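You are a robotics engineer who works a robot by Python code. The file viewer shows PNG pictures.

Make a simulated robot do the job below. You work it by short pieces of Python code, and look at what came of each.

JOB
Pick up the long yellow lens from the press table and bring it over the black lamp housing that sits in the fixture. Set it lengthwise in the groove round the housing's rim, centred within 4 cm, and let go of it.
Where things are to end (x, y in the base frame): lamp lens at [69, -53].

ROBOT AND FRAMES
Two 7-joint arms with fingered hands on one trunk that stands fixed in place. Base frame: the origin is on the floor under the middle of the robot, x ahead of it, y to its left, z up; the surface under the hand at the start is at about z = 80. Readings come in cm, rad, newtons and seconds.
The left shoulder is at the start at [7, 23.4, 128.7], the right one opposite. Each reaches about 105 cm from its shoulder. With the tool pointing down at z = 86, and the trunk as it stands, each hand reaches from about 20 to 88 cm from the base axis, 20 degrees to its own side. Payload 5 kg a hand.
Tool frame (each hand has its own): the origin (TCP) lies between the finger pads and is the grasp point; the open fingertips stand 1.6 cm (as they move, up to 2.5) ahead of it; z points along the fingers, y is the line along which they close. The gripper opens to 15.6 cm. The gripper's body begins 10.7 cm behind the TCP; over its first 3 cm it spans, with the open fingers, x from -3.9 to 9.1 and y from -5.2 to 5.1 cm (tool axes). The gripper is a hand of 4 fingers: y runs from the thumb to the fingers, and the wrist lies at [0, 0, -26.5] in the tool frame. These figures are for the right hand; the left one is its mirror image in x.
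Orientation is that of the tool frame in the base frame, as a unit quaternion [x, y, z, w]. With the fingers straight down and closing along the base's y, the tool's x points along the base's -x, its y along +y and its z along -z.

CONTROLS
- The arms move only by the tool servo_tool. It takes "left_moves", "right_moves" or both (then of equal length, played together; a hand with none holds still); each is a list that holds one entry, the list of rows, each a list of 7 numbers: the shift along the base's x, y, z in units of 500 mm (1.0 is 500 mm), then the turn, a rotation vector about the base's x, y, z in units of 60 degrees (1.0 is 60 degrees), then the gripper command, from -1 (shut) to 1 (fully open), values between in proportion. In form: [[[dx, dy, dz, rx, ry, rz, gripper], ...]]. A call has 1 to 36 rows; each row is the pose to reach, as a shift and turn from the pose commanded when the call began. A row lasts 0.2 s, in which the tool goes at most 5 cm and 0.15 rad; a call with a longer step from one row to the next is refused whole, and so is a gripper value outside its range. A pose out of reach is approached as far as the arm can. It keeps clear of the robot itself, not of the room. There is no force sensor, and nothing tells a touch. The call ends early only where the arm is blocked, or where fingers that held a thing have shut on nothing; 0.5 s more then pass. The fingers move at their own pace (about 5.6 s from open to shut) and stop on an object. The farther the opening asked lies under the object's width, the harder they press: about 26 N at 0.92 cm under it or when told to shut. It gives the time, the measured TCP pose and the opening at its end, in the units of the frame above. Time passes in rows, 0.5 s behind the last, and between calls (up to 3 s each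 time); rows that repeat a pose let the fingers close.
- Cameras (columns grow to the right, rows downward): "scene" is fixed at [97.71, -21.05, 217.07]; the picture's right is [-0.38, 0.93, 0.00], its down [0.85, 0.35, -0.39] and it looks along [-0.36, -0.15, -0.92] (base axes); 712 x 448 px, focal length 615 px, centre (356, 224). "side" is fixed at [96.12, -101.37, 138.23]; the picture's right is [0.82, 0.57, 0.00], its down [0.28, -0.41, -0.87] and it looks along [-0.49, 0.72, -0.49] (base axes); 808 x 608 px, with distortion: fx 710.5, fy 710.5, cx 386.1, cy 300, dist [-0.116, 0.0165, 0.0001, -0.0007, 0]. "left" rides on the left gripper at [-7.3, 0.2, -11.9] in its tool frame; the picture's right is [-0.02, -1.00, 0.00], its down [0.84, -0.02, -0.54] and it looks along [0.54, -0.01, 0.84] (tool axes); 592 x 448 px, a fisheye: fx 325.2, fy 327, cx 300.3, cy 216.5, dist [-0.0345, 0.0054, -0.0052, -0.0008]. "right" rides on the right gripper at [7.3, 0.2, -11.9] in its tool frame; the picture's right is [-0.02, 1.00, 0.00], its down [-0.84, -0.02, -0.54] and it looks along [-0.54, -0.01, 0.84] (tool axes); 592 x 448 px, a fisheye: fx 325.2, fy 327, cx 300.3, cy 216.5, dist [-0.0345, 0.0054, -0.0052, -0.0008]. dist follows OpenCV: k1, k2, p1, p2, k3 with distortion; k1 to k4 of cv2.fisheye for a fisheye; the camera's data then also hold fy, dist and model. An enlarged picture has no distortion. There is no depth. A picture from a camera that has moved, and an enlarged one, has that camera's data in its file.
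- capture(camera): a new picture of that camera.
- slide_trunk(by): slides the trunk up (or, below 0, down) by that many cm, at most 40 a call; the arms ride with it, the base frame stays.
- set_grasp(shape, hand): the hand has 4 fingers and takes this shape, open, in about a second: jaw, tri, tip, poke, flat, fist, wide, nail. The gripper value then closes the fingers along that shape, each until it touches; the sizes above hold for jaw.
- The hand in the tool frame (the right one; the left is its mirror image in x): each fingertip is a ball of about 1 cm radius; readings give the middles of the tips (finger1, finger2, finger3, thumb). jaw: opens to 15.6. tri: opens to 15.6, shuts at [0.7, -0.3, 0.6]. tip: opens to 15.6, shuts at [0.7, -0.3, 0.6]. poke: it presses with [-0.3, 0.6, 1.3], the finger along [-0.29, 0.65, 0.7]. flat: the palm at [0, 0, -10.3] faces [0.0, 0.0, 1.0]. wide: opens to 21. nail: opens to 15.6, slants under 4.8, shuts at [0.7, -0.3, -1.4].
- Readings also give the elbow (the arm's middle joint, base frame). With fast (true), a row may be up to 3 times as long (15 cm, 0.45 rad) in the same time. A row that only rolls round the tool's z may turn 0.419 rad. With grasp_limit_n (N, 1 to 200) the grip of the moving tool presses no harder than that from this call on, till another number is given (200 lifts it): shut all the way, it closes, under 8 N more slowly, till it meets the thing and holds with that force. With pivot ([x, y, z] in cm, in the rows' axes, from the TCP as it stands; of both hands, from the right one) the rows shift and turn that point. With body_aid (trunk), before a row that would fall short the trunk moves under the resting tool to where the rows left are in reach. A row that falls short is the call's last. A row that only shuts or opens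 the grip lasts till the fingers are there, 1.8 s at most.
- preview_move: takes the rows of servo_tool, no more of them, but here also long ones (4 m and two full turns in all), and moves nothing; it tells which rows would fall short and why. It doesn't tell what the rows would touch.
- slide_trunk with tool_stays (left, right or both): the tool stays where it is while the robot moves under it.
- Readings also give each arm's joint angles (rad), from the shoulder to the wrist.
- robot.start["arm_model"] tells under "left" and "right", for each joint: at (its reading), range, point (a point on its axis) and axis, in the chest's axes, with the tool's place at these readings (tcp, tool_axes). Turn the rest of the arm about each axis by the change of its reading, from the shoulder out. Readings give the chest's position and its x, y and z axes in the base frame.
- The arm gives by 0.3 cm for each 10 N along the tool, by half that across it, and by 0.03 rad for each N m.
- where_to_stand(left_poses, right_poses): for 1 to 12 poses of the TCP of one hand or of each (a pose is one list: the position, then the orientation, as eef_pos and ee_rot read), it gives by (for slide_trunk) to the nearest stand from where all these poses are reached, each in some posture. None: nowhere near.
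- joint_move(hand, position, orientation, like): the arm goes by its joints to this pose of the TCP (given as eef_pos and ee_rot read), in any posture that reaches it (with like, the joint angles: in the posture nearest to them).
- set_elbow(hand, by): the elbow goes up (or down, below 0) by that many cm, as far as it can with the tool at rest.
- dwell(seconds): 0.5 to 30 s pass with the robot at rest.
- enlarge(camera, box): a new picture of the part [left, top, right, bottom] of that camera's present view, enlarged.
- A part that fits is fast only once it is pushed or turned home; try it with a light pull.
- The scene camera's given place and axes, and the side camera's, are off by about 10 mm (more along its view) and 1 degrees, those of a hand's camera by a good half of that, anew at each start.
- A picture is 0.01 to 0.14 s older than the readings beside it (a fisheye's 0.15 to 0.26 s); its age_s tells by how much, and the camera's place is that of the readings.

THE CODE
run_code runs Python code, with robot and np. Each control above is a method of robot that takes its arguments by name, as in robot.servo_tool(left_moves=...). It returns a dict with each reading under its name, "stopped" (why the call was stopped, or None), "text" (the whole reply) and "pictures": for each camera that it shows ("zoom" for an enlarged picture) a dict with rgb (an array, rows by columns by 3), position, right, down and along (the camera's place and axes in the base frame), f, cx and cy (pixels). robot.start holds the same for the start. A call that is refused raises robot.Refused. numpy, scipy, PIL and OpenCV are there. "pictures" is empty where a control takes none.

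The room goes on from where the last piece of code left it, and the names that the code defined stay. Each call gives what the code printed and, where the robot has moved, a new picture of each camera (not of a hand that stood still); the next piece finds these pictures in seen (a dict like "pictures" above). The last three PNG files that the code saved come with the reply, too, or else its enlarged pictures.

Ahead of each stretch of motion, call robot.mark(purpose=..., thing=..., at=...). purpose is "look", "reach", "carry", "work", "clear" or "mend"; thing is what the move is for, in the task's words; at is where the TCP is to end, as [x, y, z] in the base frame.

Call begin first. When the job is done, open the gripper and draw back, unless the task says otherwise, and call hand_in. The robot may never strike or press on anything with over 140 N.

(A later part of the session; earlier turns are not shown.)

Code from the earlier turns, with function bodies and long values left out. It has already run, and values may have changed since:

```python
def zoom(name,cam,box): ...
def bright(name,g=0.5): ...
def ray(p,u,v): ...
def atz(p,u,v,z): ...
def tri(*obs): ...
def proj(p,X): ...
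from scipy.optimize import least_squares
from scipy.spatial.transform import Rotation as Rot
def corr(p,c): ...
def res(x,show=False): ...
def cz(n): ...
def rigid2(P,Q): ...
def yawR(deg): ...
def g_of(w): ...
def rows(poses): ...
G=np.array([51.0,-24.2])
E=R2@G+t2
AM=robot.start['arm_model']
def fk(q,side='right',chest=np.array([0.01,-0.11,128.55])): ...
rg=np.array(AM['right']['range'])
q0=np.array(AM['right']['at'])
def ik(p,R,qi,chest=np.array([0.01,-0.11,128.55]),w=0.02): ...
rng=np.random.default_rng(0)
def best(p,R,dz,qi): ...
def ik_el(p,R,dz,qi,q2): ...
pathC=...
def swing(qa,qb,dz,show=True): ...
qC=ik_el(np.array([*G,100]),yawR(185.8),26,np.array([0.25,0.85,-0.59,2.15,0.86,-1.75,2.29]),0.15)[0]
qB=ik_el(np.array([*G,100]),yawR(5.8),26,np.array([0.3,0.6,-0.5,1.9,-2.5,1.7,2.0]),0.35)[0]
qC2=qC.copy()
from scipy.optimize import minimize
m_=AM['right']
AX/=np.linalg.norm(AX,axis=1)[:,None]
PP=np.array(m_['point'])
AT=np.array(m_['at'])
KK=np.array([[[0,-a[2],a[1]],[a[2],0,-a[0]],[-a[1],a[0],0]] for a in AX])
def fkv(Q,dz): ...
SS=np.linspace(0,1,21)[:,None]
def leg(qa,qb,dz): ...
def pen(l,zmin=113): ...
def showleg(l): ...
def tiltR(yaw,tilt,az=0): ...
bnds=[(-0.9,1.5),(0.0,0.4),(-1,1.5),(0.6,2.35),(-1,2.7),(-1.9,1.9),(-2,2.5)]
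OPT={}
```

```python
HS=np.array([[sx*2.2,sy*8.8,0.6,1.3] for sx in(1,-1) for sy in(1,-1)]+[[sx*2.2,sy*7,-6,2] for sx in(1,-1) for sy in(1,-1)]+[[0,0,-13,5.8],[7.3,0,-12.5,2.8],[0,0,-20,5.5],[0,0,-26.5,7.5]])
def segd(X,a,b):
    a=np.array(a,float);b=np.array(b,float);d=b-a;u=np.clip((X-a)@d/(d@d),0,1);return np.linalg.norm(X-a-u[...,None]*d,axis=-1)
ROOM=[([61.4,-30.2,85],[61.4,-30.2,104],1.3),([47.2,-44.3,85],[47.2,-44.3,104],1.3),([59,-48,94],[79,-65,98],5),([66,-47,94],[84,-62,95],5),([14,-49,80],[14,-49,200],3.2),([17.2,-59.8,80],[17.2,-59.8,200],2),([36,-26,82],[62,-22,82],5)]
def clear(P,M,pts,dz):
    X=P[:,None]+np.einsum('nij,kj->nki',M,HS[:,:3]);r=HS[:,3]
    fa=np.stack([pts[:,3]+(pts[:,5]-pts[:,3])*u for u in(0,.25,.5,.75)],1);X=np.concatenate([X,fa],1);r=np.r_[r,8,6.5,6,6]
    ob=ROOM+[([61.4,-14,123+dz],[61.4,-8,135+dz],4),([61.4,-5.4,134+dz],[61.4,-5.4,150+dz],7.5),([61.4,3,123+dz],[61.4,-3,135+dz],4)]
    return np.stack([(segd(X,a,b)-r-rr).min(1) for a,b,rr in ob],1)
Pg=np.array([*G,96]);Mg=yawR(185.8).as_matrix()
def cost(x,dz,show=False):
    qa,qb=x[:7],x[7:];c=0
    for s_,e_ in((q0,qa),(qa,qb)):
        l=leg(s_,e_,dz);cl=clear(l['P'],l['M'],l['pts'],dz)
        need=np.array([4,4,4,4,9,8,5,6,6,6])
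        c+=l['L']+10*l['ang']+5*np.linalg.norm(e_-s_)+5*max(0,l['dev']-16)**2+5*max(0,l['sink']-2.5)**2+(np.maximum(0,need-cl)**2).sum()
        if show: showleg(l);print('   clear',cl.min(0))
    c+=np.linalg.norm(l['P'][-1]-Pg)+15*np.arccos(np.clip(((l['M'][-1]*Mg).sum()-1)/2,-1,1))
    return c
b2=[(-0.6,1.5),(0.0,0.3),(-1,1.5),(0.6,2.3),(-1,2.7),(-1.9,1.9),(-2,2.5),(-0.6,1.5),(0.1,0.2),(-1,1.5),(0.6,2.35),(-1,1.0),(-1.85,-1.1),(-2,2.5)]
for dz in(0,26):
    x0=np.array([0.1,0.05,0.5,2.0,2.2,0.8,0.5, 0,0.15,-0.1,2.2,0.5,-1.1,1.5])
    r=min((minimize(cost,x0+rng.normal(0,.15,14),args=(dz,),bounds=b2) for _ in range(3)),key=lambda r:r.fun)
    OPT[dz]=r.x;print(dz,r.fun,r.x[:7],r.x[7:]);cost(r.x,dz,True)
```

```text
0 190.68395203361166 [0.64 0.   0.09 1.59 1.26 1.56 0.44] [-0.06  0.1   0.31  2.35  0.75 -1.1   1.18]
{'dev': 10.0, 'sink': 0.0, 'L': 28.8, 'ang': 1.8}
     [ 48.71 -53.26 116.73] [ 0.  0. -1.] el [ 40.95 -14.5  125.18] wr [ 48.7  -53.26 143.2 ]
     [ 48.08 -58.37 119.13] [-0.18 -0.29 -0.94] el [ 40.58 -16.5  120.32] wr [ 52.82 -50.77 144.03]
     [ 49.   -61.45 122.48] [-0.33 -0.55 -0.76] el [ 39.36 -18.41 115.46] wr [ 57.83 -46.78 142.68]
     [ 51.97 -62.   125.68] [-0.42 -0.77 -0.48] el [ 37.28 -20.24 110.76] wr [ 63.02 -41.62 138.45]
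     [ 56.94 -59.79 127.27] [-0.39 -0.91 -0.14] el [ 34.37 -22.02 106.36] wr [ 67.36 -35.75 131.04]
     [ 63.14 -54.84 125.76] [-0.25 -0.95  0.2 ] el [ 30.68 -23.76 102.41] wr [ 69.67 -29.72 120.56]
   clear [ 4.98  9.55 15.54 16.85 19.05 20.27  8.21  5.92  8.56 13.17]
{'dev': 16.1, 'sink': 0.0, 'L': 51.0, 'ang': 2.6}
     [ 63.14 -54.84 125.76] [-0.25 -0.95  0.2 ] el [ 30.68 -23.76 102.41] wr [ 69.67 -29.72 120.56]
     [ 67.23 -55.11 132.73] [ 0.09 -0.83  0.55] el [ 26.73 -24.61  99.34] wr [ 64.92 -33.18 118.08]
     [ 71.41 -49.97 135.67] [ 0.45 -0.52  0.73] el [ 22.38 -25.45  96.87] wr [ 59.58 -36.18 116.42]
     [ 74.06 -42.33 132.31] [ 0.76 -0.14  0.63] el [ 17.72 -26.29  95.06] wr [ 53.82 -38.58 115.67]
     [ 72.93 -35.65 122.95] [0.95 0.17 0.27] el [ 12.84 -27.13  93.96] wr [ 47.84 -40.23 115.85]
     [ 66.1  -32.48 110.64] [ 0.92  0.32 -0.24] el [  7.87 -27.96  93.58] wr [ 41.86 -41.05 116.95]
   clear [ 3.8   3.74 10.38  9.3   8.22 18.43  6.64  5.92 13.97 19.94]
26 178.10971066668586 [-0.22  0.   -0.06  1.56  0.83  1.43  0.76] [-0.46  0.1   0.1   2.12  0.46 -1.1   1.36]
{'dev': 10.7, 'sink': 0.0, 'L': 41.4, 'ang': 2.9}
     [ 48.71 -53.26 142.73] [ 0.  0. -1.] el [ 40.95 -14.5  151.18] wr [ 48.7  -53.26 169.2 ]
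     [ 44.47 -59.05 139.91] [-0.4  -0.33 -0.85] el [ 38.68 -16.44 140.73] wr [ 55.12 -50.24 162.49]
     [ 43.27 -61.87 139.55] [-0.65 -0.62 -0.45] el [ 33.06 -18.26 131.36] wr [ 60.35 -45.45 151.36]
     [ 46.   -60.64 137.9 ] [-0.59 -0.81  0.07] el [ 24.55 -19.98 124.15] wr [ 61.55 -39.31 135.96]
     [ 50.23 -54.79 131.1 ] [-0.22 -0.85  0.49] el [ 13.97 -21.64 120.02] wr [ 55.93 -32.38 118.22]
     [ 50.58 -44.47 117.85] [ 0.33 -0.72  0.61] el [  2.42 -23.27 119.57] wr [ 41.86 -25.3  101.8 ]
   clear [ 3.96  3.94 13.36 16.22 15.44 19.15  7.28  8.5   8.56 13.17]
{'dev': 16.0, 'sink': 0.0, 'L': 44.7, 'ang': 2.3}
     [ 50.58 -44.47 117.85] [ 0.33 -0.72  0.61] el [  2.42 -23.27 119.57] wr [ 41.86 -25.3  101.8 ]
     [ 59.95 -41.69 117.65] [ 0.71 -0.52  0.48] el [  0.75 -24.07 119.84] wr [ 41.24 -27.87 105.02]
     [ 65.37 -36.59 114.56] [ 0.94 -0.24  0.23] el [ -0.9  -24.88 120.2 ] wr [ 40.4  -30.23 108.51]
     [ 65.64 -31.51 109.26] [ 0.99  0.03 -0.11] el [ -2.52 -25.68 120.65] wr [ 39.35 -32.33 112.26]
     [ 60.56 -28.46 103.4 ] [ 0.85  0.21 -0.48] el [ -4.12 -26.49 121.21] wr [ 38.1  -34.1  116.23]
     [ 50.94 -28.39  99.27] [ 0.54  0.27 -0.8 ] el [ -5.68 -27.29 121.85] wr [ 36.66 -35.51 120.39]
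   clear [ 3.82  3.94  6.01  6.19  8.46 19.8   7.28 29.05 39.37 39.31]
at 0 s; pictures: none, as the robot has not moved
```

```python
P0,M0,_=fk(q0,chest=np.array([0.01,-0.11,154.55]))
def angM(A,B): return np.arccos(np.clip(((A*B).sum()-1)/2,-1,1))
need=np.array([7,7,6,6,9,8,7,6,6,6])
def cost2(x,show=False):
    qa,qb=x[:7],x[7:];l=leg(qa,qb,26);cl=clear(l['P'],l['M'],l['pts'],26)
    c=l['L']+10*l['ang']+4*np.linalg.norm(qb-qa)+4*np.linalg.norm(qa-q0)+4*np.linalg.norm(qb-qC)+5*max(0,l['dev']-15)**2+5*max(0,l['sink']-2.5)**2+(np.maximum(0,need-cl)**2).sum()
    c+=np.linalg.norm(l['P'][0]-P0)+10*angM(l['M'][0],M0)+np.linalg.norm(l['P'][-1]-Pg)+10*angM(l['M'][-1],Mg)
    if show: showleg(l);print('   clear',cl.min(0),angM(l['M'][0],M0),angM(l['M'][-1],Mg))
    return c
b3=[(-0.6,1.5),(0.0,0.3),(-1,1.5),(0.6,2.3),(-1,2.7),(0.3,1.9),(-2,2.5),(-0.6,1.5),(0.12,0.2),(-1,1.5),(0.6,2.3),(-1,1.2),(-1.85,-0.6),(-2,2.5)]
x0=np.array([-.2,0.05,0.5,2.0,2.2,0.8,0.5, -.3,0.15,-0.1,2.1,0.5,-1.1,1.5])
for _ in range(3):
    r=minimize(cost2,x0+rng.normal(0,.15,14),bounds=b3);print(r.fun,r.x[:7],r.x[7:])
cost2(r.x,True);OPT['c']=r.x
l=leg(q0,r.x[:7],26);showleg(l);print(clear(l['P'],l['M'],l['pts'],26).min(0))
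```

```text
126.10447401237454 [-0.6   0.12  0.01  1.83 -0.34  0.3   1.44] [-0.6   0.12 -0.1   2.14 -0.28 -0.6   1.55]
126.10447386844824 [-0.6   0.12  0.01  1.83 -0.34  0.3   1.44] [-0.6   0.12 -0.1   2.14 -0.28 -0.6   1.55]
126.10447366903175 [-0.6   0.12  0.01  1.83 -0.34  0.3   1.44] [-0.6   0.12 -0.1   2.14 -0.28 -0.6   1.55]
{'dev': 1.4, 'sink': 0.0, 'L': 4.2, 'ang': 0.6}
     [ 55.99 -29.07 107.7 ] [ 0.99  0.16 -0.07] el [ -9.98 -27.76 123.93] wr [ 29.9  -33.18 109.53]
     [ 56.7  -29.22 107.19] [ 0.98  0.1  -0.17] el [ -9.99 -27.67 123.92] wr [ 30.77 -31.95 111.72]
     [ 56.89 -29.31 106.74] [ 0.96  0.05 -0.27] el [-10.   -27.59 123.91] wr [ 31.47 -30.75 113.98]
     [ 56.56 -29.31 106.36] [ 0.93  0.01 -0.37] el [-10.01 -27.5  123.9 ] wr [ 32.03 -29.61 116.29]
     [ 55.72 -29.21 106.09] [ 0.88 -0.03 -0.47] el [-10.02 -27.42 123.9 ] wr [ 32.42 -28.52 118.64]
     [ 54.37 -29.   105.97] [ 0.82 -0.06 -0.57] el [-10.03 -27.33 123.89] wr [ 32.66 -27.5  121.03]
   clear [ 6.85  6.98 10.37 12.04  8.97 19.98 12.38 28.38 37.68 37.04] 2.6240674783875053 0.9935247350023344
{'dev': 23.9, 'sink': 0.0, 'L': 115.4, 'ang': 4.7}
     [ 48.71 -53.26 142.73] [ 0.  0. -1.] el [ 40.95 -14.5  151.18] wr [ 48.7  -53.26 169.2 ]
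     [ 34.82 -64.98 142.65] [-0.65 -0.46 -0.61] el [ 37.67 -17.31 138.26] wr [ 51.92 -52.8  158.77]
     [ 33.57 -67.54 154.41] [-0.72 -0.63  0.28] el [ 29.36 -20.03 127.49] wr [ 52.69 -50.75 147.12]
     [ 48.39 -59.32 157.64] [-0.07 -0.47  0.88] el [ 17.26 -22.67 120.81] wr [ 50.32 -46.82 134.39]
     [ 62.39 -44.25 139.17] [ 0.72 -0.13  0.68] el [  3.36 -25.24 119.51] wr [ 43.31 -40.88 121.13]
     [ 55.99 -29.07 107.7 ] [ 0.99  0.16 -0.07] el [ -9.98 -27.76 123.93] wr [ 29.9  -33.18 109.53]
[ 3.97  6.98 13.26 14.29  8.2   8.34 12.85  8.5   8.56 13.17]
at 0 s; pictures: none, as the robot has not moved
```

```python
b3[4]=(1.7,2.7);b3[0]=(-0.45,1.5);b3[7]=(-0.5,1.5)
r=minimize(cost2,x0,bounds=b3);print(r.fun,r.x[:7],r.x[7:]);cost2(r.x,True);OPT['c']=r.x
l=leg(q0,r.x[:7],26);showleg(l);print(clear(l['P'],l['M'],l['pts'],26).min(0))
def jac(q,dz):
    Q=np.vstack([q,q+1e-5*np.eye(7)]);P,M,_=fkv(Q,dz)
    return P[0],M[0],np.array([np.r_[(P[i]-P[0])/100,Rot.from_matrix(M[i]@M[0].T).as_rotvec()]/1e-5 for i in range(1,8)]).T
def sim(q,poses,dz,show=1):
    out=[]
    for k,(p,R,*_) in enumerate(poses):
        for it in range(40):
            P,M,J=jac(q,dz);e=np.r_[(np.array(p)-P)/100,(R*Rot.from_matrix(M).inv()).as_rotvec()]
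            if np.linalg.norm(e)<1e-4:break
            dq=J.T@np.linalg.solve(J@J.T+1e-4*np.eye(6),e);dq*=min(1,0.1/np.abs(dq).max());q=np.clip(q+dq,rg[:,0],rg[:,1])
        out.append(q)
    out=np.array(out);P,M,pts=fkv(out,dz)
    if show:
        for k in list(range(0,len(out)-1,show))+[len(out)-1]: print('  ',k,P[k],out[k],'el',pts[k,3])
        print('   clear',clear(P,M,pts,dz).min(0))
    return out
from scipy.spatial.transform import Slerp
def line(pa,Ra,pb,Rb,n):
    sl=Slerp([0,1],Rot.concatenate([Ra,Rb]));return [(np.array(pa)+(np.array(pb)-pa)*u,sl(u)) for u in np.linspace(0,1,n+1)[1:]]
Pa,Ma,_=fkv(r.x[None,:7],26)
_=sim(q0,line(P0,Rot.from_matrix(M0),Pa[0],Rot.from_matrix(Ma[0]),16),26,2)
```

```text
144.00913315037207 [-0.45  0.3  -0.12  2.11  1.7   0.3  -0.77] [-0.48  0.12  0.13  2.1   1.2  -0.6  -0.15]
{'dev': 2.2, 'sink': 0.0, 'L': 10.5, 'ang': 0.7}
     [ 63.29 -25.45 116.33] [ 1.   -0.05  0.06] el [ -4.72 -33.47 122.82] wr [ 36.91 -24.15 114.61]
     [ 63.63 -24.24 116.78] [0.99 0.07 0.07] el [ -4.99 -32.41 122.6 ] wr [ 37.29 -26.15 114.89]
     [ 63.42 -23.25 116.27] [0.98 0.19 0.04] el [ -5.26 -31.35 122.43] wr [ 37.45 -28.2  115.15]
     [ 62.68 -22.6  114.82] [ 0.96  0.29 -0.02] el [ -5.53 -30.27 122.28] wr [ 37.35 -30.27 115.39]
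     [ 61.36 -22.41 112.55] [ 0.92  0.38 -0.12] el [ -5.79 -29.19 122.17] wr [ 37.02 -32.34 115.63]
     [ 59.4  -22.75 109.63] [ 0.87  0.44 -0.23] el [ -6.04 -28.1  122.1 ] wr [ 36.45 -34.38 115.84]
   clear [ 6.79 10.03 18.34 19.23  8.6  20.33 14.94 23.12 32.83 30.99] 2.6075230911134857 1.6226480065023767
{'dev': 20.7, 'sink': 0.0, 'L': 97.6, 'ang': 3.8}
     [ 48.71 -53.26 142.73] [ 0.  0. -1.] el [ 40.95 -14.5  151.18] wr [ 48.7  -53.26 169.2 ]
     [ 43.06 -66.78 143.55] [-0.27 -0.56 -0.78] el [ 38.34 -18.49 139.15] wr [ 50.23 -51.91 164.24]
     [ 45.19 -71.96 150.79] [-0.3  -0.93 -0.22] el [ 31.11 -22.4  128.83] wr [ 53.08 -47.41 156.74]
     [ 56.8  -65.67 152.78] [ 0.09 -0.95  0.3 ] el [ 20.32 -26.19 122.  ] wr [ 54.38 -40.54 144.82]
     [ 67.9  -48.63 140.17] [ 0.68 -0.61  0.41] el [  7.68 -29.88 119.87] wr [ 49.99 -32.39 129.39]
     [ 63.29 -25.45 116.33] [ 1.   -0.05  0.06] el [ -4.72 -33.47 122.82] wr [ 36.91 -24.15 114.61]
[ 6.94 14.9  21.98 22.18  8.58 17.27 20.15  8.5   8.56 13.17]
   0 [ 49.62 -51.52 141.08] [ 1.5  -0.36  1.22  2.    1.55  2.01  0.05] el [ 40.93 -13.91 153.26]
   2 [ 51.44 -48.05 137.78] [ 1.6  -0.39  1.44  2.06  1.67  2.01  0.27] el [ 40.73 -13.24 155.99]
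   4 [ 53.19 -44.73 134.47] [ 1.65 -0.4   1.64  2.14  1.87  2.01  0.45] el [ 40.52 -12.74 156.96]
   6 [ 54.95 -41.43 131.15] [ 1.76 -0.4   1.94  2.22  2.09  1.93  0.58] el [ 40.12 -12.55 159.88]
   8 [ 56.91 -37.62 127.88] [ 1.83 -0.39  2.24  2.27  2.38  1.87  0.68] el [ 39.84 -12.42 161.18]
   10 [ 58.73 -34.14 124.58] [ 1.87 -0.34  2.55  2.27  2.7   1.82  0.72] el [ 40.04 -13.5  161.89]
   12 [ 61.3  -37.62 126.32] [ 1.86 -0.31  2.57  2.21  2.86  1.79  0.77] el [ 40.33 -14.35 161.68]
   14 [ 59.63 -46.63 130.28] [ 1.99 -0.12  2.57  2.24  2.86  1.75  0.63] el [ 40.23 -21.2  166.18]
   15 [ 52.24 -54.5  131.32] [2.1  0.13 2.57 2.33 2.86 1.78 0.43] el [ 38.26 -29.95 169.56]
   clear [10.31 13.98 18.94 19.33  1.54  3.54 29.35  8.55  6.81 11.31]
at 0 s; pictures: none, as the robot has not moved
```

```python
def costn(x,dz,show=False):
    Q=np.vstack([q0,x.reshape(-1,7)]);c=0
    for s_,e_ in zip(Q[:-1],Q[1:]):
        l=leg(s_,e_,dz);cl=clear(l['P'],l['M'],l['pts'],dz)
        c+=l['L']+10*l['ang']+4*np.linalg.norm(e_-s_)+5*max(0,l['dev']-15)**2+5*max(0,l['sink']-2.5)**2+(np.maximum(0,need-cl)**2).sum()
        if show: print(e_);showleg(l);print('   clear',cl.min(0))
    c+=np.linalg.norm(l['P'][-1]-Pg)+12*angM(l['M'][-1],Mg)+4*np.linalg.norm(Q[-1]-qC)
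    return c
bv=[(-0.5,1.5),(0.03,0.3),(-1,1.5),(0.6,2.3),(-1,2.7),(0.35,1.9),(-2,2.5)];be=[(-0.55,1.5),(0.12,0.2),(-1,1.5),(0.6,2.3),(-0.5,0.5),(-1.85,-0.6),(-2,2.5)]
x2=np.array([-.2,0.05,0,1.6,.8,1.4,.8, -.45,0.15,0,2.1,0.3,-.7,1.4])
r=minimize(costn,x2,args=(26,),bounds=bv+be);print(r.fun);costn(r.x,26,True);OPT['j2']=r.x
x3=np.array([.2,0.05,0.3,1.7,1.6,1.6,.5,-.4,0.05,0,1.7,.4,.8,1.1, -.45,0.15,0,2.1,0.,-.7,1.5])
r=minimize(costn,x3,args=(26,),bounds=bv+bv+be);print(r.fun);costn(r.x,26,True);OPT['j3']=r.x
```

```text
171.97251836101904
[-0.05  0.03 -0.25  1.56  1.05  1.65  0.53]
{'dev': 6.3, 'sink': 0.0, 'L': 38.8, 'ang': 2.5}
     [ 48.71 -53.26 142.73] [ 0.  0. -1.] el [ 40.95 -14.5  151.18] wr [ 48.7  -53.26 169.2 ]
     [ 46.56 -57.92 142.28] [-0.32 -0.33 -0.89] el [ 39.21 -16.57 141.93] wr [ 55.12 -49.21 165.76]
     [ 47.28 -59.2  142.42] [-0.54 -0.62 -0.56] el [ 34.73 -18.48 133.34] wr [ 61.63 -42.69 157.33]
     [ 50.7  -56.5  140.25] [-0.54 -0.83 -0.12] el [ 27.77 -20.27 126.22] wr [ 65.04 -34.46 143.38]
     [ 54.36 -49.71 133.23] [-0.28 -0.91  0.29] el [ 18.79 -21.99 121.34] wr [ 61.85 -25.53 125.48]
     [ 54.   -39.36 120.88] [ 0.16 -0.84  0.51] el [  8.53 -23.72 119.31] wr [ 49.67 -17.03 107.33]
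   clear [ 6.8   8.02 17.1  20.1  14.67 20.27 13.72  8.5   8.56 13.17]
[-0.55  0.12  0.09  2.19  0.5  -0.6   1.04]
{'dev': 12.6, 'sink': 0.0, 'L': 33.7, 'ang': 2.0}
     [ 54.   -39.36 120.88] [ 0.16 -0.84  0.51] el [  8.53 -23.72 119.31] wr [ 49.67 -17.03 107.33]
     [ 60.52 -38.57 123.35] [ 0.51 -0.66  0.55] el [  5.03 -24.57 119.35] wr [ 46.94 -21.06 108.87]
     [ 64.93 -35.47 123.26] [ 0.79 -0.39  0.47] el [  1.54 -25.42 119.75] wr [ 43.94 -25.06 110.94]
     [ 66.22 -31.84 120.09] [ 0.96 -0.11  0.25] el [ -1.89 -26.27 120.53] wr [ 40.74 -28.84 113.59]
     [ 63.65 -29.57 114.49] [ 0.99  0.1  -0.09] el [ -5.23 -27.12 121.66] wr [ 37.42 -32.21 116.85]
     [ 56.93 -29.97 108.29] [ 0.86  0.19 -0.47] el [ -8.43 -27.96 123.15] wr [ 34.09 -35.   120.69]
   clear [ 6.83  6.84  9.76 10.74  8.36 19.29 13.72 21.87 31.99 32.56]
156.3430804249371
[ 0.27  0.03 -0.05  1.63  1.36  1.9   0.39]
{'dev': 4.8, 'sink': 0.0, 'L': 23.2, 'ang': 1.8}
     [ 48.71 -53.26 142.73] [ 0.  0. -1.] el [ 40.95 -14.5  151.18] wr [ 48.7  -53.26 169.2 ]
     [ 47.73 -56.78 142.92] [-0.22 -0.25 -0.94] el [ 39.94 -16.65 143.92] wr [ 53.56 -50.22 167.89]
     [ 48.35 -58.07 142.88] [-0.41 -0.49 -0.77] el [ 37.18 -18.69 136.93] wr [ 59.27 -45.22 163.28]
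     [ 50.37 -57.04 141.29] [-0.52 -0.69 -0.5 ] el [ 32.75 -20.63 130.62] wr [ 64.16 -38.74 154.54]
     [ 52.8  -53.83 136.99] [-0.5  -0.85 -0.18] el [ 26.83 -22.52 125.4 ] wr [ 66.07 -31.43 141.74]
     [ 53.93 -48.77 129.42] [-0.34 -0.93  0.12] el [ 19.69 -24.36 121.65] wr [ 62.88 -24.07 126.15]
   clear [14.24 15.73 22.39 24.53 14.08 20.27 29.68  7.93  8.56 13.17]
[-0.5   0.03 -0.03  1.92  0.72  0.76  0.8 ]
{'dev': 1.6, 'sink': 0.0, 'L': 16.5, 'ang': 1.5}
     [ 53.93 -48.77 129.42] [-0.34 -0.93  0.12] el [ 19.69 -24.36 121.65] wr [ 62.88 -24.07 126.15]
     [ 54.15 -49.67 129.43] [-0.14 -0.93  0.33] el [ 14.45 -24.38 120.09] wr [ 57.86 -24.99 120.62]
     [ 54.89 -48.85 128.86] [ 0.1  -0.87  0.49] el [  9.04 -24.39 119.35] wr [ 52.28 -25.87 116.  ]
     [ 55.74 -46.57 127.08] [ 0.36 -0.75  0.56] el [  3.58 -24.4  119.45] wr [ 46.29 -26.7  112.36]
     [ 56.11 -43.21 123.71] [ 0.61 -0.59  0.53] el [ -1.79 -24.42 120.4 ] wr [ 40.07 -27.48 109.71]
     [ 55.3  -39.3  118.72] [ 0.81 -0.42  0.4 ] el [ -6.96 -24.43 122.17] wr [ 33.77 -28.2  108.05]
   clear [ 6.88  6.98 16.45 20.2  13.43 25.17 13.73 13.51 23.67 23.94]
[-0.55  0.12  0.07  2.19  0.43 -0.6   1.15]
{'dev': 5.3, 'sink': 0.0, 'L': 18.5, 'ang': 1.2}
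     [ 55.3  -39.3  118.72] [ 0.81 -0.42  0.4 ] el [ -6.96 -24.43 122.17] wr [ 33.77 -28.2  108.05]
     [ 58.6  -36.37 117.91] [ 0.93 -0.25  0.28] el [ -7.27 -25.13 122.33] wr [ 34.07 -29.74 110.51]
     [ 60.43 -33.6  116.23] [ 0.99 -0.09  0.12] el [ -7.57 -25.82 122.51] wr [ 34.26 -31.14 113.06]
     [ 60.74 -31.41 113.87] [ 1.    0.04 -0.07] el [ -7.87 -26.52 122.7 ] wr [ 34.35 -32.39 115.7 ]
     [ 59.55 -30.14 111.16] [ 0.95  0.13 -0.27] el [ -8.15 -27.21 122.91] wr [ 34.32 -33.49 118.4 ]
     [ 56.98 -29.96 108.5 ] [ 0.86  0.17 -0.48] el [ -8.43 -27.9  123.14] wr [ 34.17 -34.41 121.16]
   clear [ 6.92  6.8   9.66 10.79  8.68 19.74 13.73 27.01 37.19 36.49]
at 0 s; pictures: none, as the robot has not moved
```

```python
def jacA(q,dz):
    R=np.eye(3);t=np.zeros(3);ch=np.array([0.01,-0.11,128.55+dz]);ps=[];ax=[]
    for i in range(7):
        ps.append(R@PP[i]+t+ch);ax.append(R@AX[i]);a=q[i]-AT[i];Ri=np.eye(3)+np.sin(a)*KK[i]+(1-np.cos(a))*KK[i]@KK[i];t=R@(PP[i]-Ri@PP[i])+t;R=R@Ri
    P=R@np.array(m_['tcp'])+t+ch;ax=np.array(ax)
    return np.vstack([np.cross(ax,(P-np.array(ps))/100).T,ax.T])
def after_slide(q,by,n=8):
    for _ in range(n):
        v=np.array([0,0,-by/100/n,0,0,0]);k1=np.linalg.pinv(jacA(q,0))@v;q=q+np.linalg.pinv(jacA(q+k1/2,0))@v
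    return q
def costm(x,show=False):
    qa,qb=x[:7],x[7:];qs=after_slide(qa,26,3);c=200*max(0,0.03-qs[1])**2*25+500*max(0,qs[5]-1.9)**2
    for s_,e_,dz in((q0,qa,0),(qs,qb,26)):
        l=leg(s_,e_,dz);cl=clear(l['P'],l['M'],l['pts'],dz)
        c+=l['L']+10*l['ang']+4*np.linalg.norm(e_-s_)+5*max(0,l['dev']-15)**2+5*max(0,l['sink']-2.5)**2+(np.maximum(0,need-cl)**2).sum()
        if show: print(s_,e_);showleg(l);print('   clear',cl.min(0))
    c+=np.linalg.norm(l['P'][-1]-Pg)+12*angM(l['M'][-1],Mg)+4*np.linalg.norm(qb-qC)
    return c
xm=np.array([.5,0.05,0.1,1.9,1.5,1.6,.4, -.5,0.15,0,2.1,0.4,-.7,1.1])
r=minimize(costm,xm,bounds=bv+be);print(r.fun);costm(r.x,True);OPT['m']=r.x
```

```text
168.9399348599169
[ 1.43 -0.34  1.1   1.99  1.52  2.01 -0.06] [ 0.19  0.03  0.17  2.16  2.04  1.35 -0.05]
{'dev': 11.9, 'sink': 0.0, 'L': 33.0, 'ang': 1.8}
     [ 48.71 -53.26 116.73] [ 0.  0. -1.] el [ 40.95 -14.5  125.18] wr [ 48.7  -53.26 143.2 ]
     [ 46.87 -60.   116.52] [-0.09 -0.32 -0.94] el [ 39.72 -16.73 117.23] wr [ 49.3  -51.49 141.47]
     [ 47.17 -64.06 118.18] [-0.15 -0.62 -0.77] el [ 36.46 -18.91 109.7 ] wr [ 51.1  -47.77 138.67]
     [ 50.38 -64.56 119.67] [-0.11 -0.84 -0.54] el [ 31.32 -21.01 103.12] wr [ 53.28 -42.41 133.87]
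     [ 55.85 -61.01 118.58] [ 0.05 -0.95 -0.31] el [ 24.59 -23.07  97.98] wr [ 54.54 -35.85 126.69]
     [ 61.4  -53.44 113.12] [ 0.3  -0.94 -0.17] el [ 16.69 -25.08  94.67] wr [ 53.4  -28.59 117.52]
   clear [ 7.01  6.93  5.98  9.77 12.87 19.08  6.85  5.99  8.56 13.17]
[-0.    0.03  0.13  1.75  1.86  1.18  0.54] [-0.55  0.12  0.08  2.18  0.46 -0.6   1.07]
{'dev': 14.7, 'sink': 0.0, 'L': 44.1, 'ang': 2.2}
     [ 61.42 -53.43 113.14] [ 0.3  -0.94 -0.16] el [ 10.18 -24.9  119.45] wr [ 53.4  -28.58 117.49]
     [ 64.83 -51.63 120.1 ] [ 0.58 -0.8   0.15] el [  6.33 -25.5  119.34] wr [ 49.37 -30.5  116.22]
     [ 67.16 -45.2  123.41] [ 0.82 -0.49  0.28] el [  2.49 -26.11 119.66] wr [ 45.33 -32.21 115.98]
     [ 67.14 -37.29 121.53] [ 0.97 -0.14  0.18] el [ -1.28 -26.72 120.41] wr [ 41.38 -33.55 116.7 ]
     [ 63.77 -31.4  115.35] [ 0.99  0.11 -0.11] el [ -4.93 -27.32 121.58] wr [ 37.63 -34.39 118.25]
     [ 56.8  -29.89 107.71] [ 0.86  0.18 -0.48] el [ -8.43 -27.92 123.14] wr [ 34.12 -34.65 120.49]
   clear [ 6.69  6.56  5.99  9.77  8.55 19.56 16.18 23.45 33.61 33.8 ]
at 0 s; pictures: none, as the robot has not moved
```

```python
LOG=[]
def st(r):
    LOG.append(r)
    print('stopped',r['stopped'],'t',r['time_s'],'pos',r['right_eef_pos'],'rot',r['right_ee_rot'],'w',r['right_width'],'\n q',r['right_joint angles'],'elbow',r['right_elbow'],'chest',r['chest position'],'\n tips',r['right_fingertips'])
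    return r
qa=OPT['m'][:7];Pa,Ma,_=fk(qa)
robot.mark(purpose='reach',thing='long yellow lens',at=[51.0,-24.2,84.5])
r=st(robot.joint_move(hand='right',position=[float(v) for v in Pa],orientation=[float(v) for v in Rot.from_matrix(Ma).as_quat()],like=[float(v) for v in qa]))
print(r['text'])
```

```text
stopped stopped (right hand): the arm was blocked; the commanded pose is now the measured one t 4.2 pos [63.23, -54.2, 122.33] rot [-0.287, 0.708, -0.641, -0.074] w 15.61 
 q [0.517, 0.822, -0.211, 2.044, 2.62, 1.937, 0.473] elbow [21.98, -48.57, 109.09] chest [0.22, 0.04, 128.73] 
 tips [[2.23, 8.73, 0.58], [-2.23, 8.76, 0.55], [-2.23, -8.7, 0.63], [2.25, -8.66, 0.58]]
time_s: 4.2
left_eef_pos: [61.56, -5.51, 122.92]
left_ee_rot: [0.0, 1.0, 0.001, -0.001]
left_width: 15.58
left_shape: jaw
left_fingertips: [[-2.26, 8.73, 0.58], [2.16, 8.81, 0.6], [2.19, -8.81, 0.62], [-2.23, -8.78, 0.65]]
left_joint angles: [1.854, 0.271, -1.494, 1.178, -1.374, 1.813, -0.63]
left_elbow: [40.05, 29.66, 138.7]
right_eef_pos: [63.23, -54.2, 122.33]
right_ee_rot: [-0.287, 0.708, -0.641, -0.074]
right_width: 15.61
right_shape: jaw
right_fingertips: [[2.23, 8.73, 0.58], [-2.23, 8.76, 0.55], [-2.23, -8.7, 0.63], [2.25, -8.66, 0.58]]
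right_joint angles: [0.517, 0.822, -0.211, 2.044, 2.62, 1.937, 0.473]
right_elbow: [21.98, -48.57, 109.09]
trunk travel left (down, up): [-67.3, 26.7]
chest position: [0.22, 0.04, 128.73]
chest axes: [[1.0, 0.0002, -0.0013], [-0.0002, 1.0, -0.0006], [0.0013, 0.0006, 1.0]]
stopped (right hand): the arm was blocked; the commanded pose is now the measured one
at 4 s; pictures: scene, right, side
```

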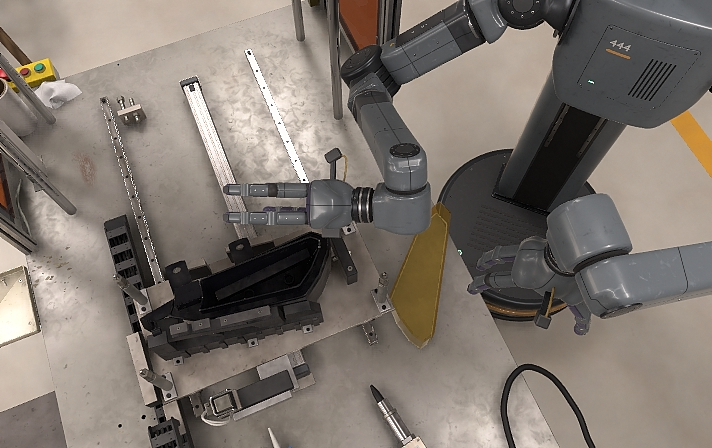

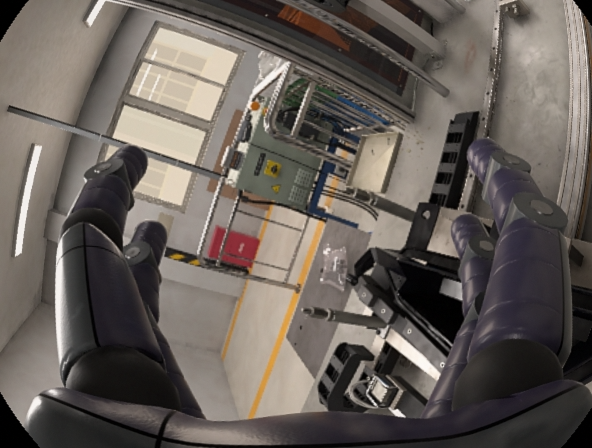

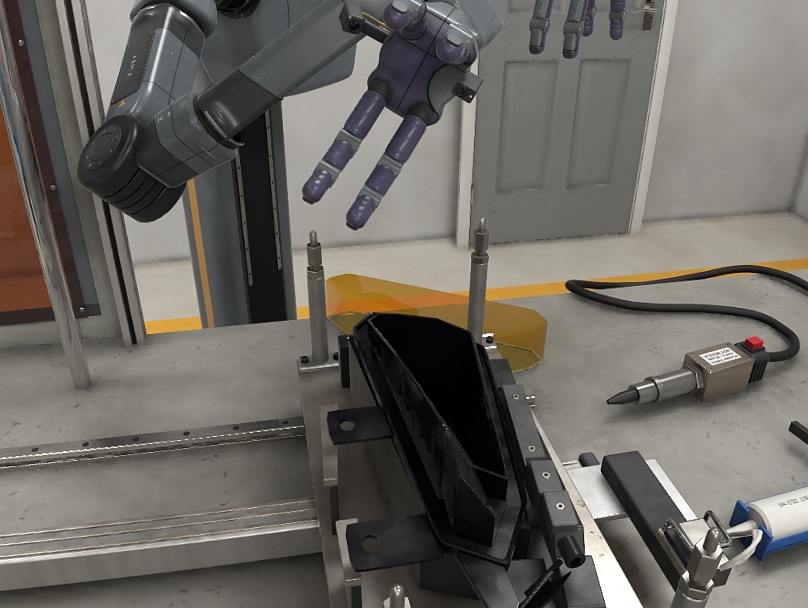

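```python
zoom('sc_el','scene',[290,0,480,140]);zoom('sd_el','side',[0,0,330,380])
q1=np.array(r['right_joint angles']);P1_,M1_,pts1=fk(q1,chest=np.array(r['chest position']));print(P1_,M1_,pts1)
for d in ([5,0,0],[0,5,0],[0,0,-5],[4,3,0]):
    o=sim(q1,line(fk(q1)[0],Rot.from_matrix(M1_),fk(q1)[0]+d,Rot.from_matrix(M1_),3),0,0);print(d,o[-1],fk(o[-1])[2][3]-fk(q1)[2][3])
for q2 in (0.8,0.7,0.6,0.5,0.4,0.3,0.2):
    print(ik_el(fk(q1)[0],Rot.from_matrix(M1_),0,q1,q2))
```

```text
sc_el (448, 712, 3) {'position': array([ 97.71, -21.05, 217.07]), 'right': array([-0.38,  0.93,  0.  ]), 'down': array([ 0.85,  0.35, -0.39]), 'along': array([-0.36, -0.15, -0.92]), 'f': 1969.4, 'cx': 263.2, 'cy': 716.8, 'age_s': 0.048}
sd_el (609, 808, 3) {'position': array([  96.12, -101.37,  138.23]), 'right': array([0.82, 0.57, 0.  ]), 'down': array([ 0.28, -0.41, -0.87]), 'along': array([-0.49,  0.72, -0.49]), 'f': 1079.8, 'cx': 692.9, 'cy': 483.0, 'age_s': 0.045}
[ 63.22 -54.24 122.52] [[-0.83 -0.5   0.26]
 [-0.31  0.01 -0.95]
 [ 0.47 -0.87 -0.17]] [[  7.2  -15.65 128.74]
 [  7.2  -23.31 128.74]
 [ 10.75 -31.02 122.5 ]
 [ 22.06 -48.58 109.1 ]
 [ 33.51 -44.28 115.75]
 [ 56.23 -29.1  126.95]
 [ 57.68 -34.33 126.03]]
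[5, 0, 0] [ 0.64  0.74 -0.29  1.88  2.57  1.87  0.47] [3.63 2.34 0.22]
[0, 5, 0] [ 0.56  0.73 -0.29  2.07  2.5   2.01  0.42] [ 2.19  2.65 -1.41]
[0, 0, -5] [ 0.43  0.82 -0.22  2.03  2.6   1.91  0.57] [-1.75  0.14 -1.38]
[4, 3, 0] [ 0.65  0.72 -0.33  1.93  2.54  1.94  0.46] [ 4.04  2.97 -0.13]
(array([ 0.51,  0.8 , -0.19,  2.05,  2.6 ,  1.93,  0.46]), np.float64(3.398846747757566e-14), np.float64(0.0800723763974045), array([ 21.88, -48.22, 108.31]))
(array([ 0.46,  0.7 , -0.12,  2.06,  2.5 ,  1.88,  0.38]), np.float64(5.260261455642271e-13), np.float64(0.12930543932570404), array([ 22.04, -45.79, 105.76]))
(array([ 0.44,  0.6 , -0.06,  2.07,  2.41,  1.82,  0.31]), np.float64(2.769249447342319e-13), np.float64(0.18451416938744925), array([ 22.24, -43.13, 103.55]))
(array([ 0.42,  0.5 , -0.01,  2.08,  2.33,  1.76,  0.25]), np.float64(2.2619981580438922e-13), np.float64(0.24493135236359476), array([ 22.49, -40.27, 101.68]))
(array([0.41, 0.4 , 0.03, 2.09, 2.26, 1.7 , 0.2 ]), np.float64(1.3638809488870246e-13), np.float64(0.30990318791130145), array([ 22.77, -37.24, 100.17]))
(array([0.4 , 0.3 , 0.07, 2.1 , 2.18, 1.63, 0.15]), np.float64(4.5279081976488836e-11), np.float64(0.3788768750540281), array([ 23.08, -34.08,  99.01]))
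(array([0.4 , 0.2 , 0.11, 2.1 , 2.12, 1.56, 0.11]), np.float64(1.262504004884953e-12), np.float64(0.41117216329110784), array([ 23.42, -30.81,  98.21]))
at 4 s; pictures: sc_el.png, sd_el.png
```

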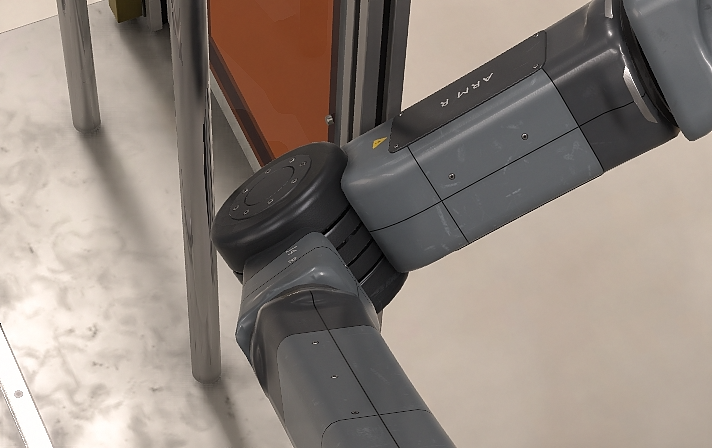

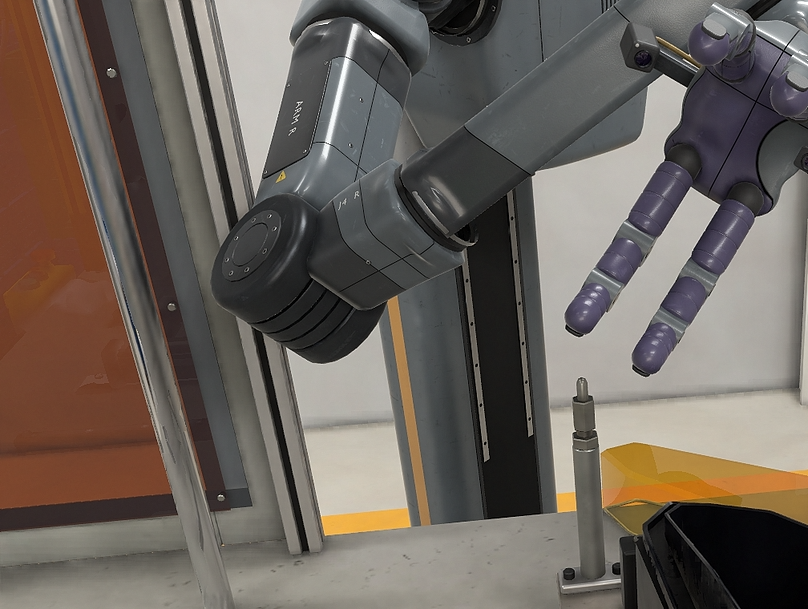

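```python
for s_ in(1,1.05,1.1,1.15,1.2):
    q=q0+(q1-q0)*s_;P,M,pts=fk(q);print(s_,q,P-Pa,round(angM(M,Ma),3),pts[3])
cmd={'p':np.array(r['right_eef_pos'],float),'R':Rot.from_quat(r['right_ee_rot'])}
Rb=Rot.from_euler('z',14,degrees=True)*cmd['R'];Pb=cmd['p']+[11,4,0]
pl=[(p,R,1) for p,R in line(cmd['p'],cmd['R'],Pb,Rb,6)]
_=sim(q1,pl,0,1)
print(robot.preview_move(right_moves=rows(pl))['text'])
```

```text
1 [ 0.52  0.82 -0.21  2.04  2.62  1.94  0.47] [ 1.61 -0.96  9.22] 0.27 [ 21.85 -48.73 108.92]
1.05 [ 0.47  0.88 -0.28  2.05  2.67  1.93  0.5 ] [ 1.62 -0.17  5.04] 0.164 [ 20.29 -49.97 109.44]
1.1 [ 0.43  0.94 -0.34  2.05  2.73  1.93  0.53] [1.04 0.34 0.58] 0.058 [ 18.76 -51.14 110.12]
1.15 [ 0.38  1.   -0.41  2.05  2.78  1.93  0.55] [-0.19  0.56 -4.06] 0.056 [ 17.28 -52.24 110.94]
1.2 [ 0.33  1.05 -0.47  2.05  2.84  1.92  0.58] [-2.1   0.46 -8.73] 0.165 [ 15.88 -53.27 111.91]
   0 [ 65.06 -53.53 122.33] [ 0.55  0.8  -0.24  2.01  2.62  1.9   0.47] el [ 22.88 -48.02 108.82]
   1 [ 66.9  -52.87 122.33] [ 0.57  0.78 -0.25  1.98  2.63  1.85  0.46] el [ 23.62 -47.47 108.76]
   2 [ 68.73 -52.2  122.33] [ 0.6   0.76 -0.27  1.95  2.64  1.81  0.46] el [ 24.34 -46.93 108.73]
   3 [ 70.56 -51.53 122.33] [ 0.62  0.74 -0.28  1.92  2.65  1.77  0.46] el [ 25.04 -46.39 108.73]
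   4 [ 72.4  -50.87 122.33] [ 0.64  0.72 -0.29  1.89  2.67  1.72  0.45] el [ 25.73 -45.87 108.77]
   5 [ 74.23 -50.2  122.33] [ 0.66  0.7  -0.3   1.86  2.68  1.67  0.45] el [ 26.41 -45.35 108.85]
   clear [13.04  7.81 11.86 13.   -2.27  3.08 21.45  2.47  8.21 14.31]
every row is in reach
right fingertips at the last pose, as now bent (base frame): [[68.5, -52.8, 115.8], [71.7, -50.6, 113.8], [80.1, -48.8, 128.9], [76.9, -51.0, 130.9]]
at 4 s; pictures: scene, side
```

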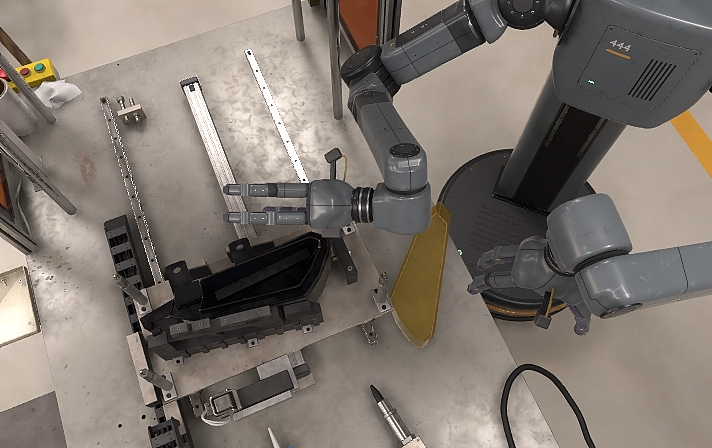

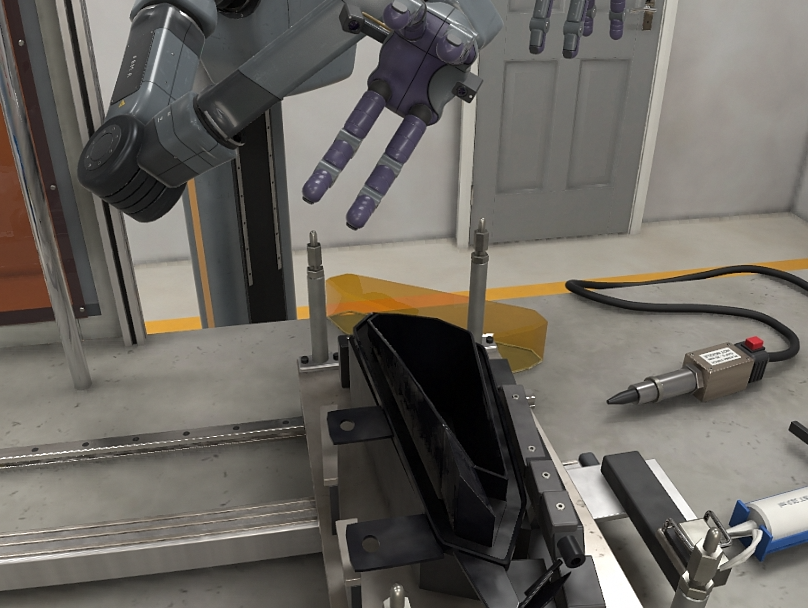

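```python
for u,v in((289,553),(322,552)): print(atz(cz('sd_el'),u,v,79.2))
for u,v in((216,343),(250,333)): print(atz(cz('sc_fr'),u,v,79.2))
print(tri((cz('sd_el'),322,552),(cz('sc_fr'),250,333)),tri((cz('sd_el'),289,553),(cz('sc_fr'),216,343)))
cA_=tri((cz('sd_el'),322,552),(cz('sc_fr'),250,333))[0][:2]
e1=np.array([-.7,-.714]);e2=np.array([-.714,.7])
post=np.array([[*(cA_+a*e1+b*e2),z] for a,b in[(0,0),(1,0),(2,0),(3,0),(0,1),(0,2),(0,3),(3,3)] for z in np.arange(85,165,.5)])
def postgap(q,ch):
    P,M,pts=fk(q,chest=ch);ax=jacA(q,0)[3:,3];d=post-pts[3];h=d@ax;rad=d-h[:,None]*ax;rn=np.linalg.norm(rad,axis=1)
    cp=pts[3]+np.clip(h,-6,6)[:,None]*ax+rad*np.minimum(1,5.6/rn)[:,None];g=np.linalg.norm(cp-post,axis=1);i=g.argmin()
    return round(g[i],2),(cp[i]-post[i])/max(g[i],1e-6),round(segd(post,pts[1],pts[3]).min()-5.5,2),round(segd(post,pts[3],pts[5]).min()-5.5,2)
ch=np.array(r['chest position'])
print(postgap(q1,ch))
for s_ in(1.02,1.05): print(s_,postgap(q0+(q1-q0)*s_,ch))
for q2 in (0.8,0.75,0.7,0.6,0.5,0.4,0.3,0.2):
    print(q2,postgap(ik_el(fk(q1)[0],Rot.from_matrix(M1_),0,q1,q2)[0],ch))
```

```text
[ 13.53 -49.88  79.2 ]
[ 16.04 -47.96  79.2 ]
[ 15.95 -48.67  79.2 ]
[ 13.65 -46.04  79.2 ]
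(array([ 12.81, -46.19,  77.22]), [0.36, 0.36]) (array([ 14.61, -49.46,  78.83]), [1.14, 1.14])
(np.float64(3.96), array([ 0.97, -0.24,  0.01]), np.float64(1.27), np.float64(4.06))
1.02 (np.float64(3.44), array([ 0.98, -0.2 ,  0.01]), np.float64(0.66), np.float64(3.6))
1.05 (np.float64(2.55), array([ 0.99, -0.15,  0.  ]), np.float64(-0.25), np.float64(3.0))
0.8 (np.float64(3.86), array([ 0.97, -0.25, -0.  ]), np.float64(1.49), np.float64(3.97))
0.75 (np.float64(3.66), array([ 0.97, -0.23,  0.  ]), np.float64(2.03), np.float64(3.88))
0.7 (np.float64(3.47), array([ 0.97, -0.22,  0.01]), np.float64(2.64), np.float64(3.96))
0.6 (np.float64(3.13), array([ 0.98, -0.17, -0.02]), np.float64(4.09), np.float64(4.67))
0.5 (np.float64(3.6), array([0.94, 0.34, 0.03]), np.float64(5.89), np.float64(6.11))
0.4 (np.float64(5.45), array([0.73, 0.68, 0.01]), np.float64(7.87), np.float64(8.15))
0.3 (np.float64(7.95), array([ 0.69,  0.72, -0.02]), np.float64(9.94), np.float64(10.6))
0.2 (np.float64(10.63), array([ 0.61,  0.79, -0.01]), np.float64(12.06), np.float64(13.17))
at 4 s; pictures: none, as the robot has not moved
```

```python
cA_=np.array([16.0,-48.2])
post=np.array([[*(cA_+a*e1+b*e2),z] for a,b in[(0,0),(1,0),(2,0),(3,0),(0,1),(0,2),(0,3),(3,3)] for z in np.arange(85,165,.5)])
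def go(poses,**kw):
    r=robot.servo_tool(right_moves=rows(poses),**kw)
    if r['stopped']: cmd.update(p=np.array(r['right_eef_pos'],float),R=Rot.from_quat(r['right_ee_rot']))
    else: cmd.update(p=np.array(poses[-1][0],float),R=poses[-1][1])
    return st(r)
Pb=cmd['p']+[5,0,0]
pl=[(p,R,1) for p,R in line(cmd['p'],cmd['R'],Pb,cmd['R'],3)]
robot.mark(purpose='mend',thing='arm off the press frame',at=[float(v) for v in Pb])
r=go(pl);print(r['text'].splitlines()[-1])
print(postgap(np.array(r['right_joint angles']),np.array(r['chest position'])))
```

```text
stopped None t 5.3 pos [68.04, -54.2, 122.35] rot [-0.285, 0.711, -0.639, -0.073] w 15.61 
 q [0.578, 0.592, -0.162, 1.897, 2.423, 1.798, 0.368] elbow [25.77, -42.66, 105.82] chest [-0.01, -0.01, 128.66] 
 tips [[2.23, 8.73, 0.58], [-2.23, 8.76, 0.55], [-2.23, -8.7, 0.63], [2.25, -8.66, 0.58]]
chest axes: [[1.0, -0.0002, -0.0001], [0.0002, 1.0, 0.0003], [0.0001, -0.0003, 1.0]]
(np.float64(3.49), array([ 0.95,  0.3 , -0.04]), np.float64(5.45), np.float64(5.81))
at 5 s; pictures: scene, right, side
```

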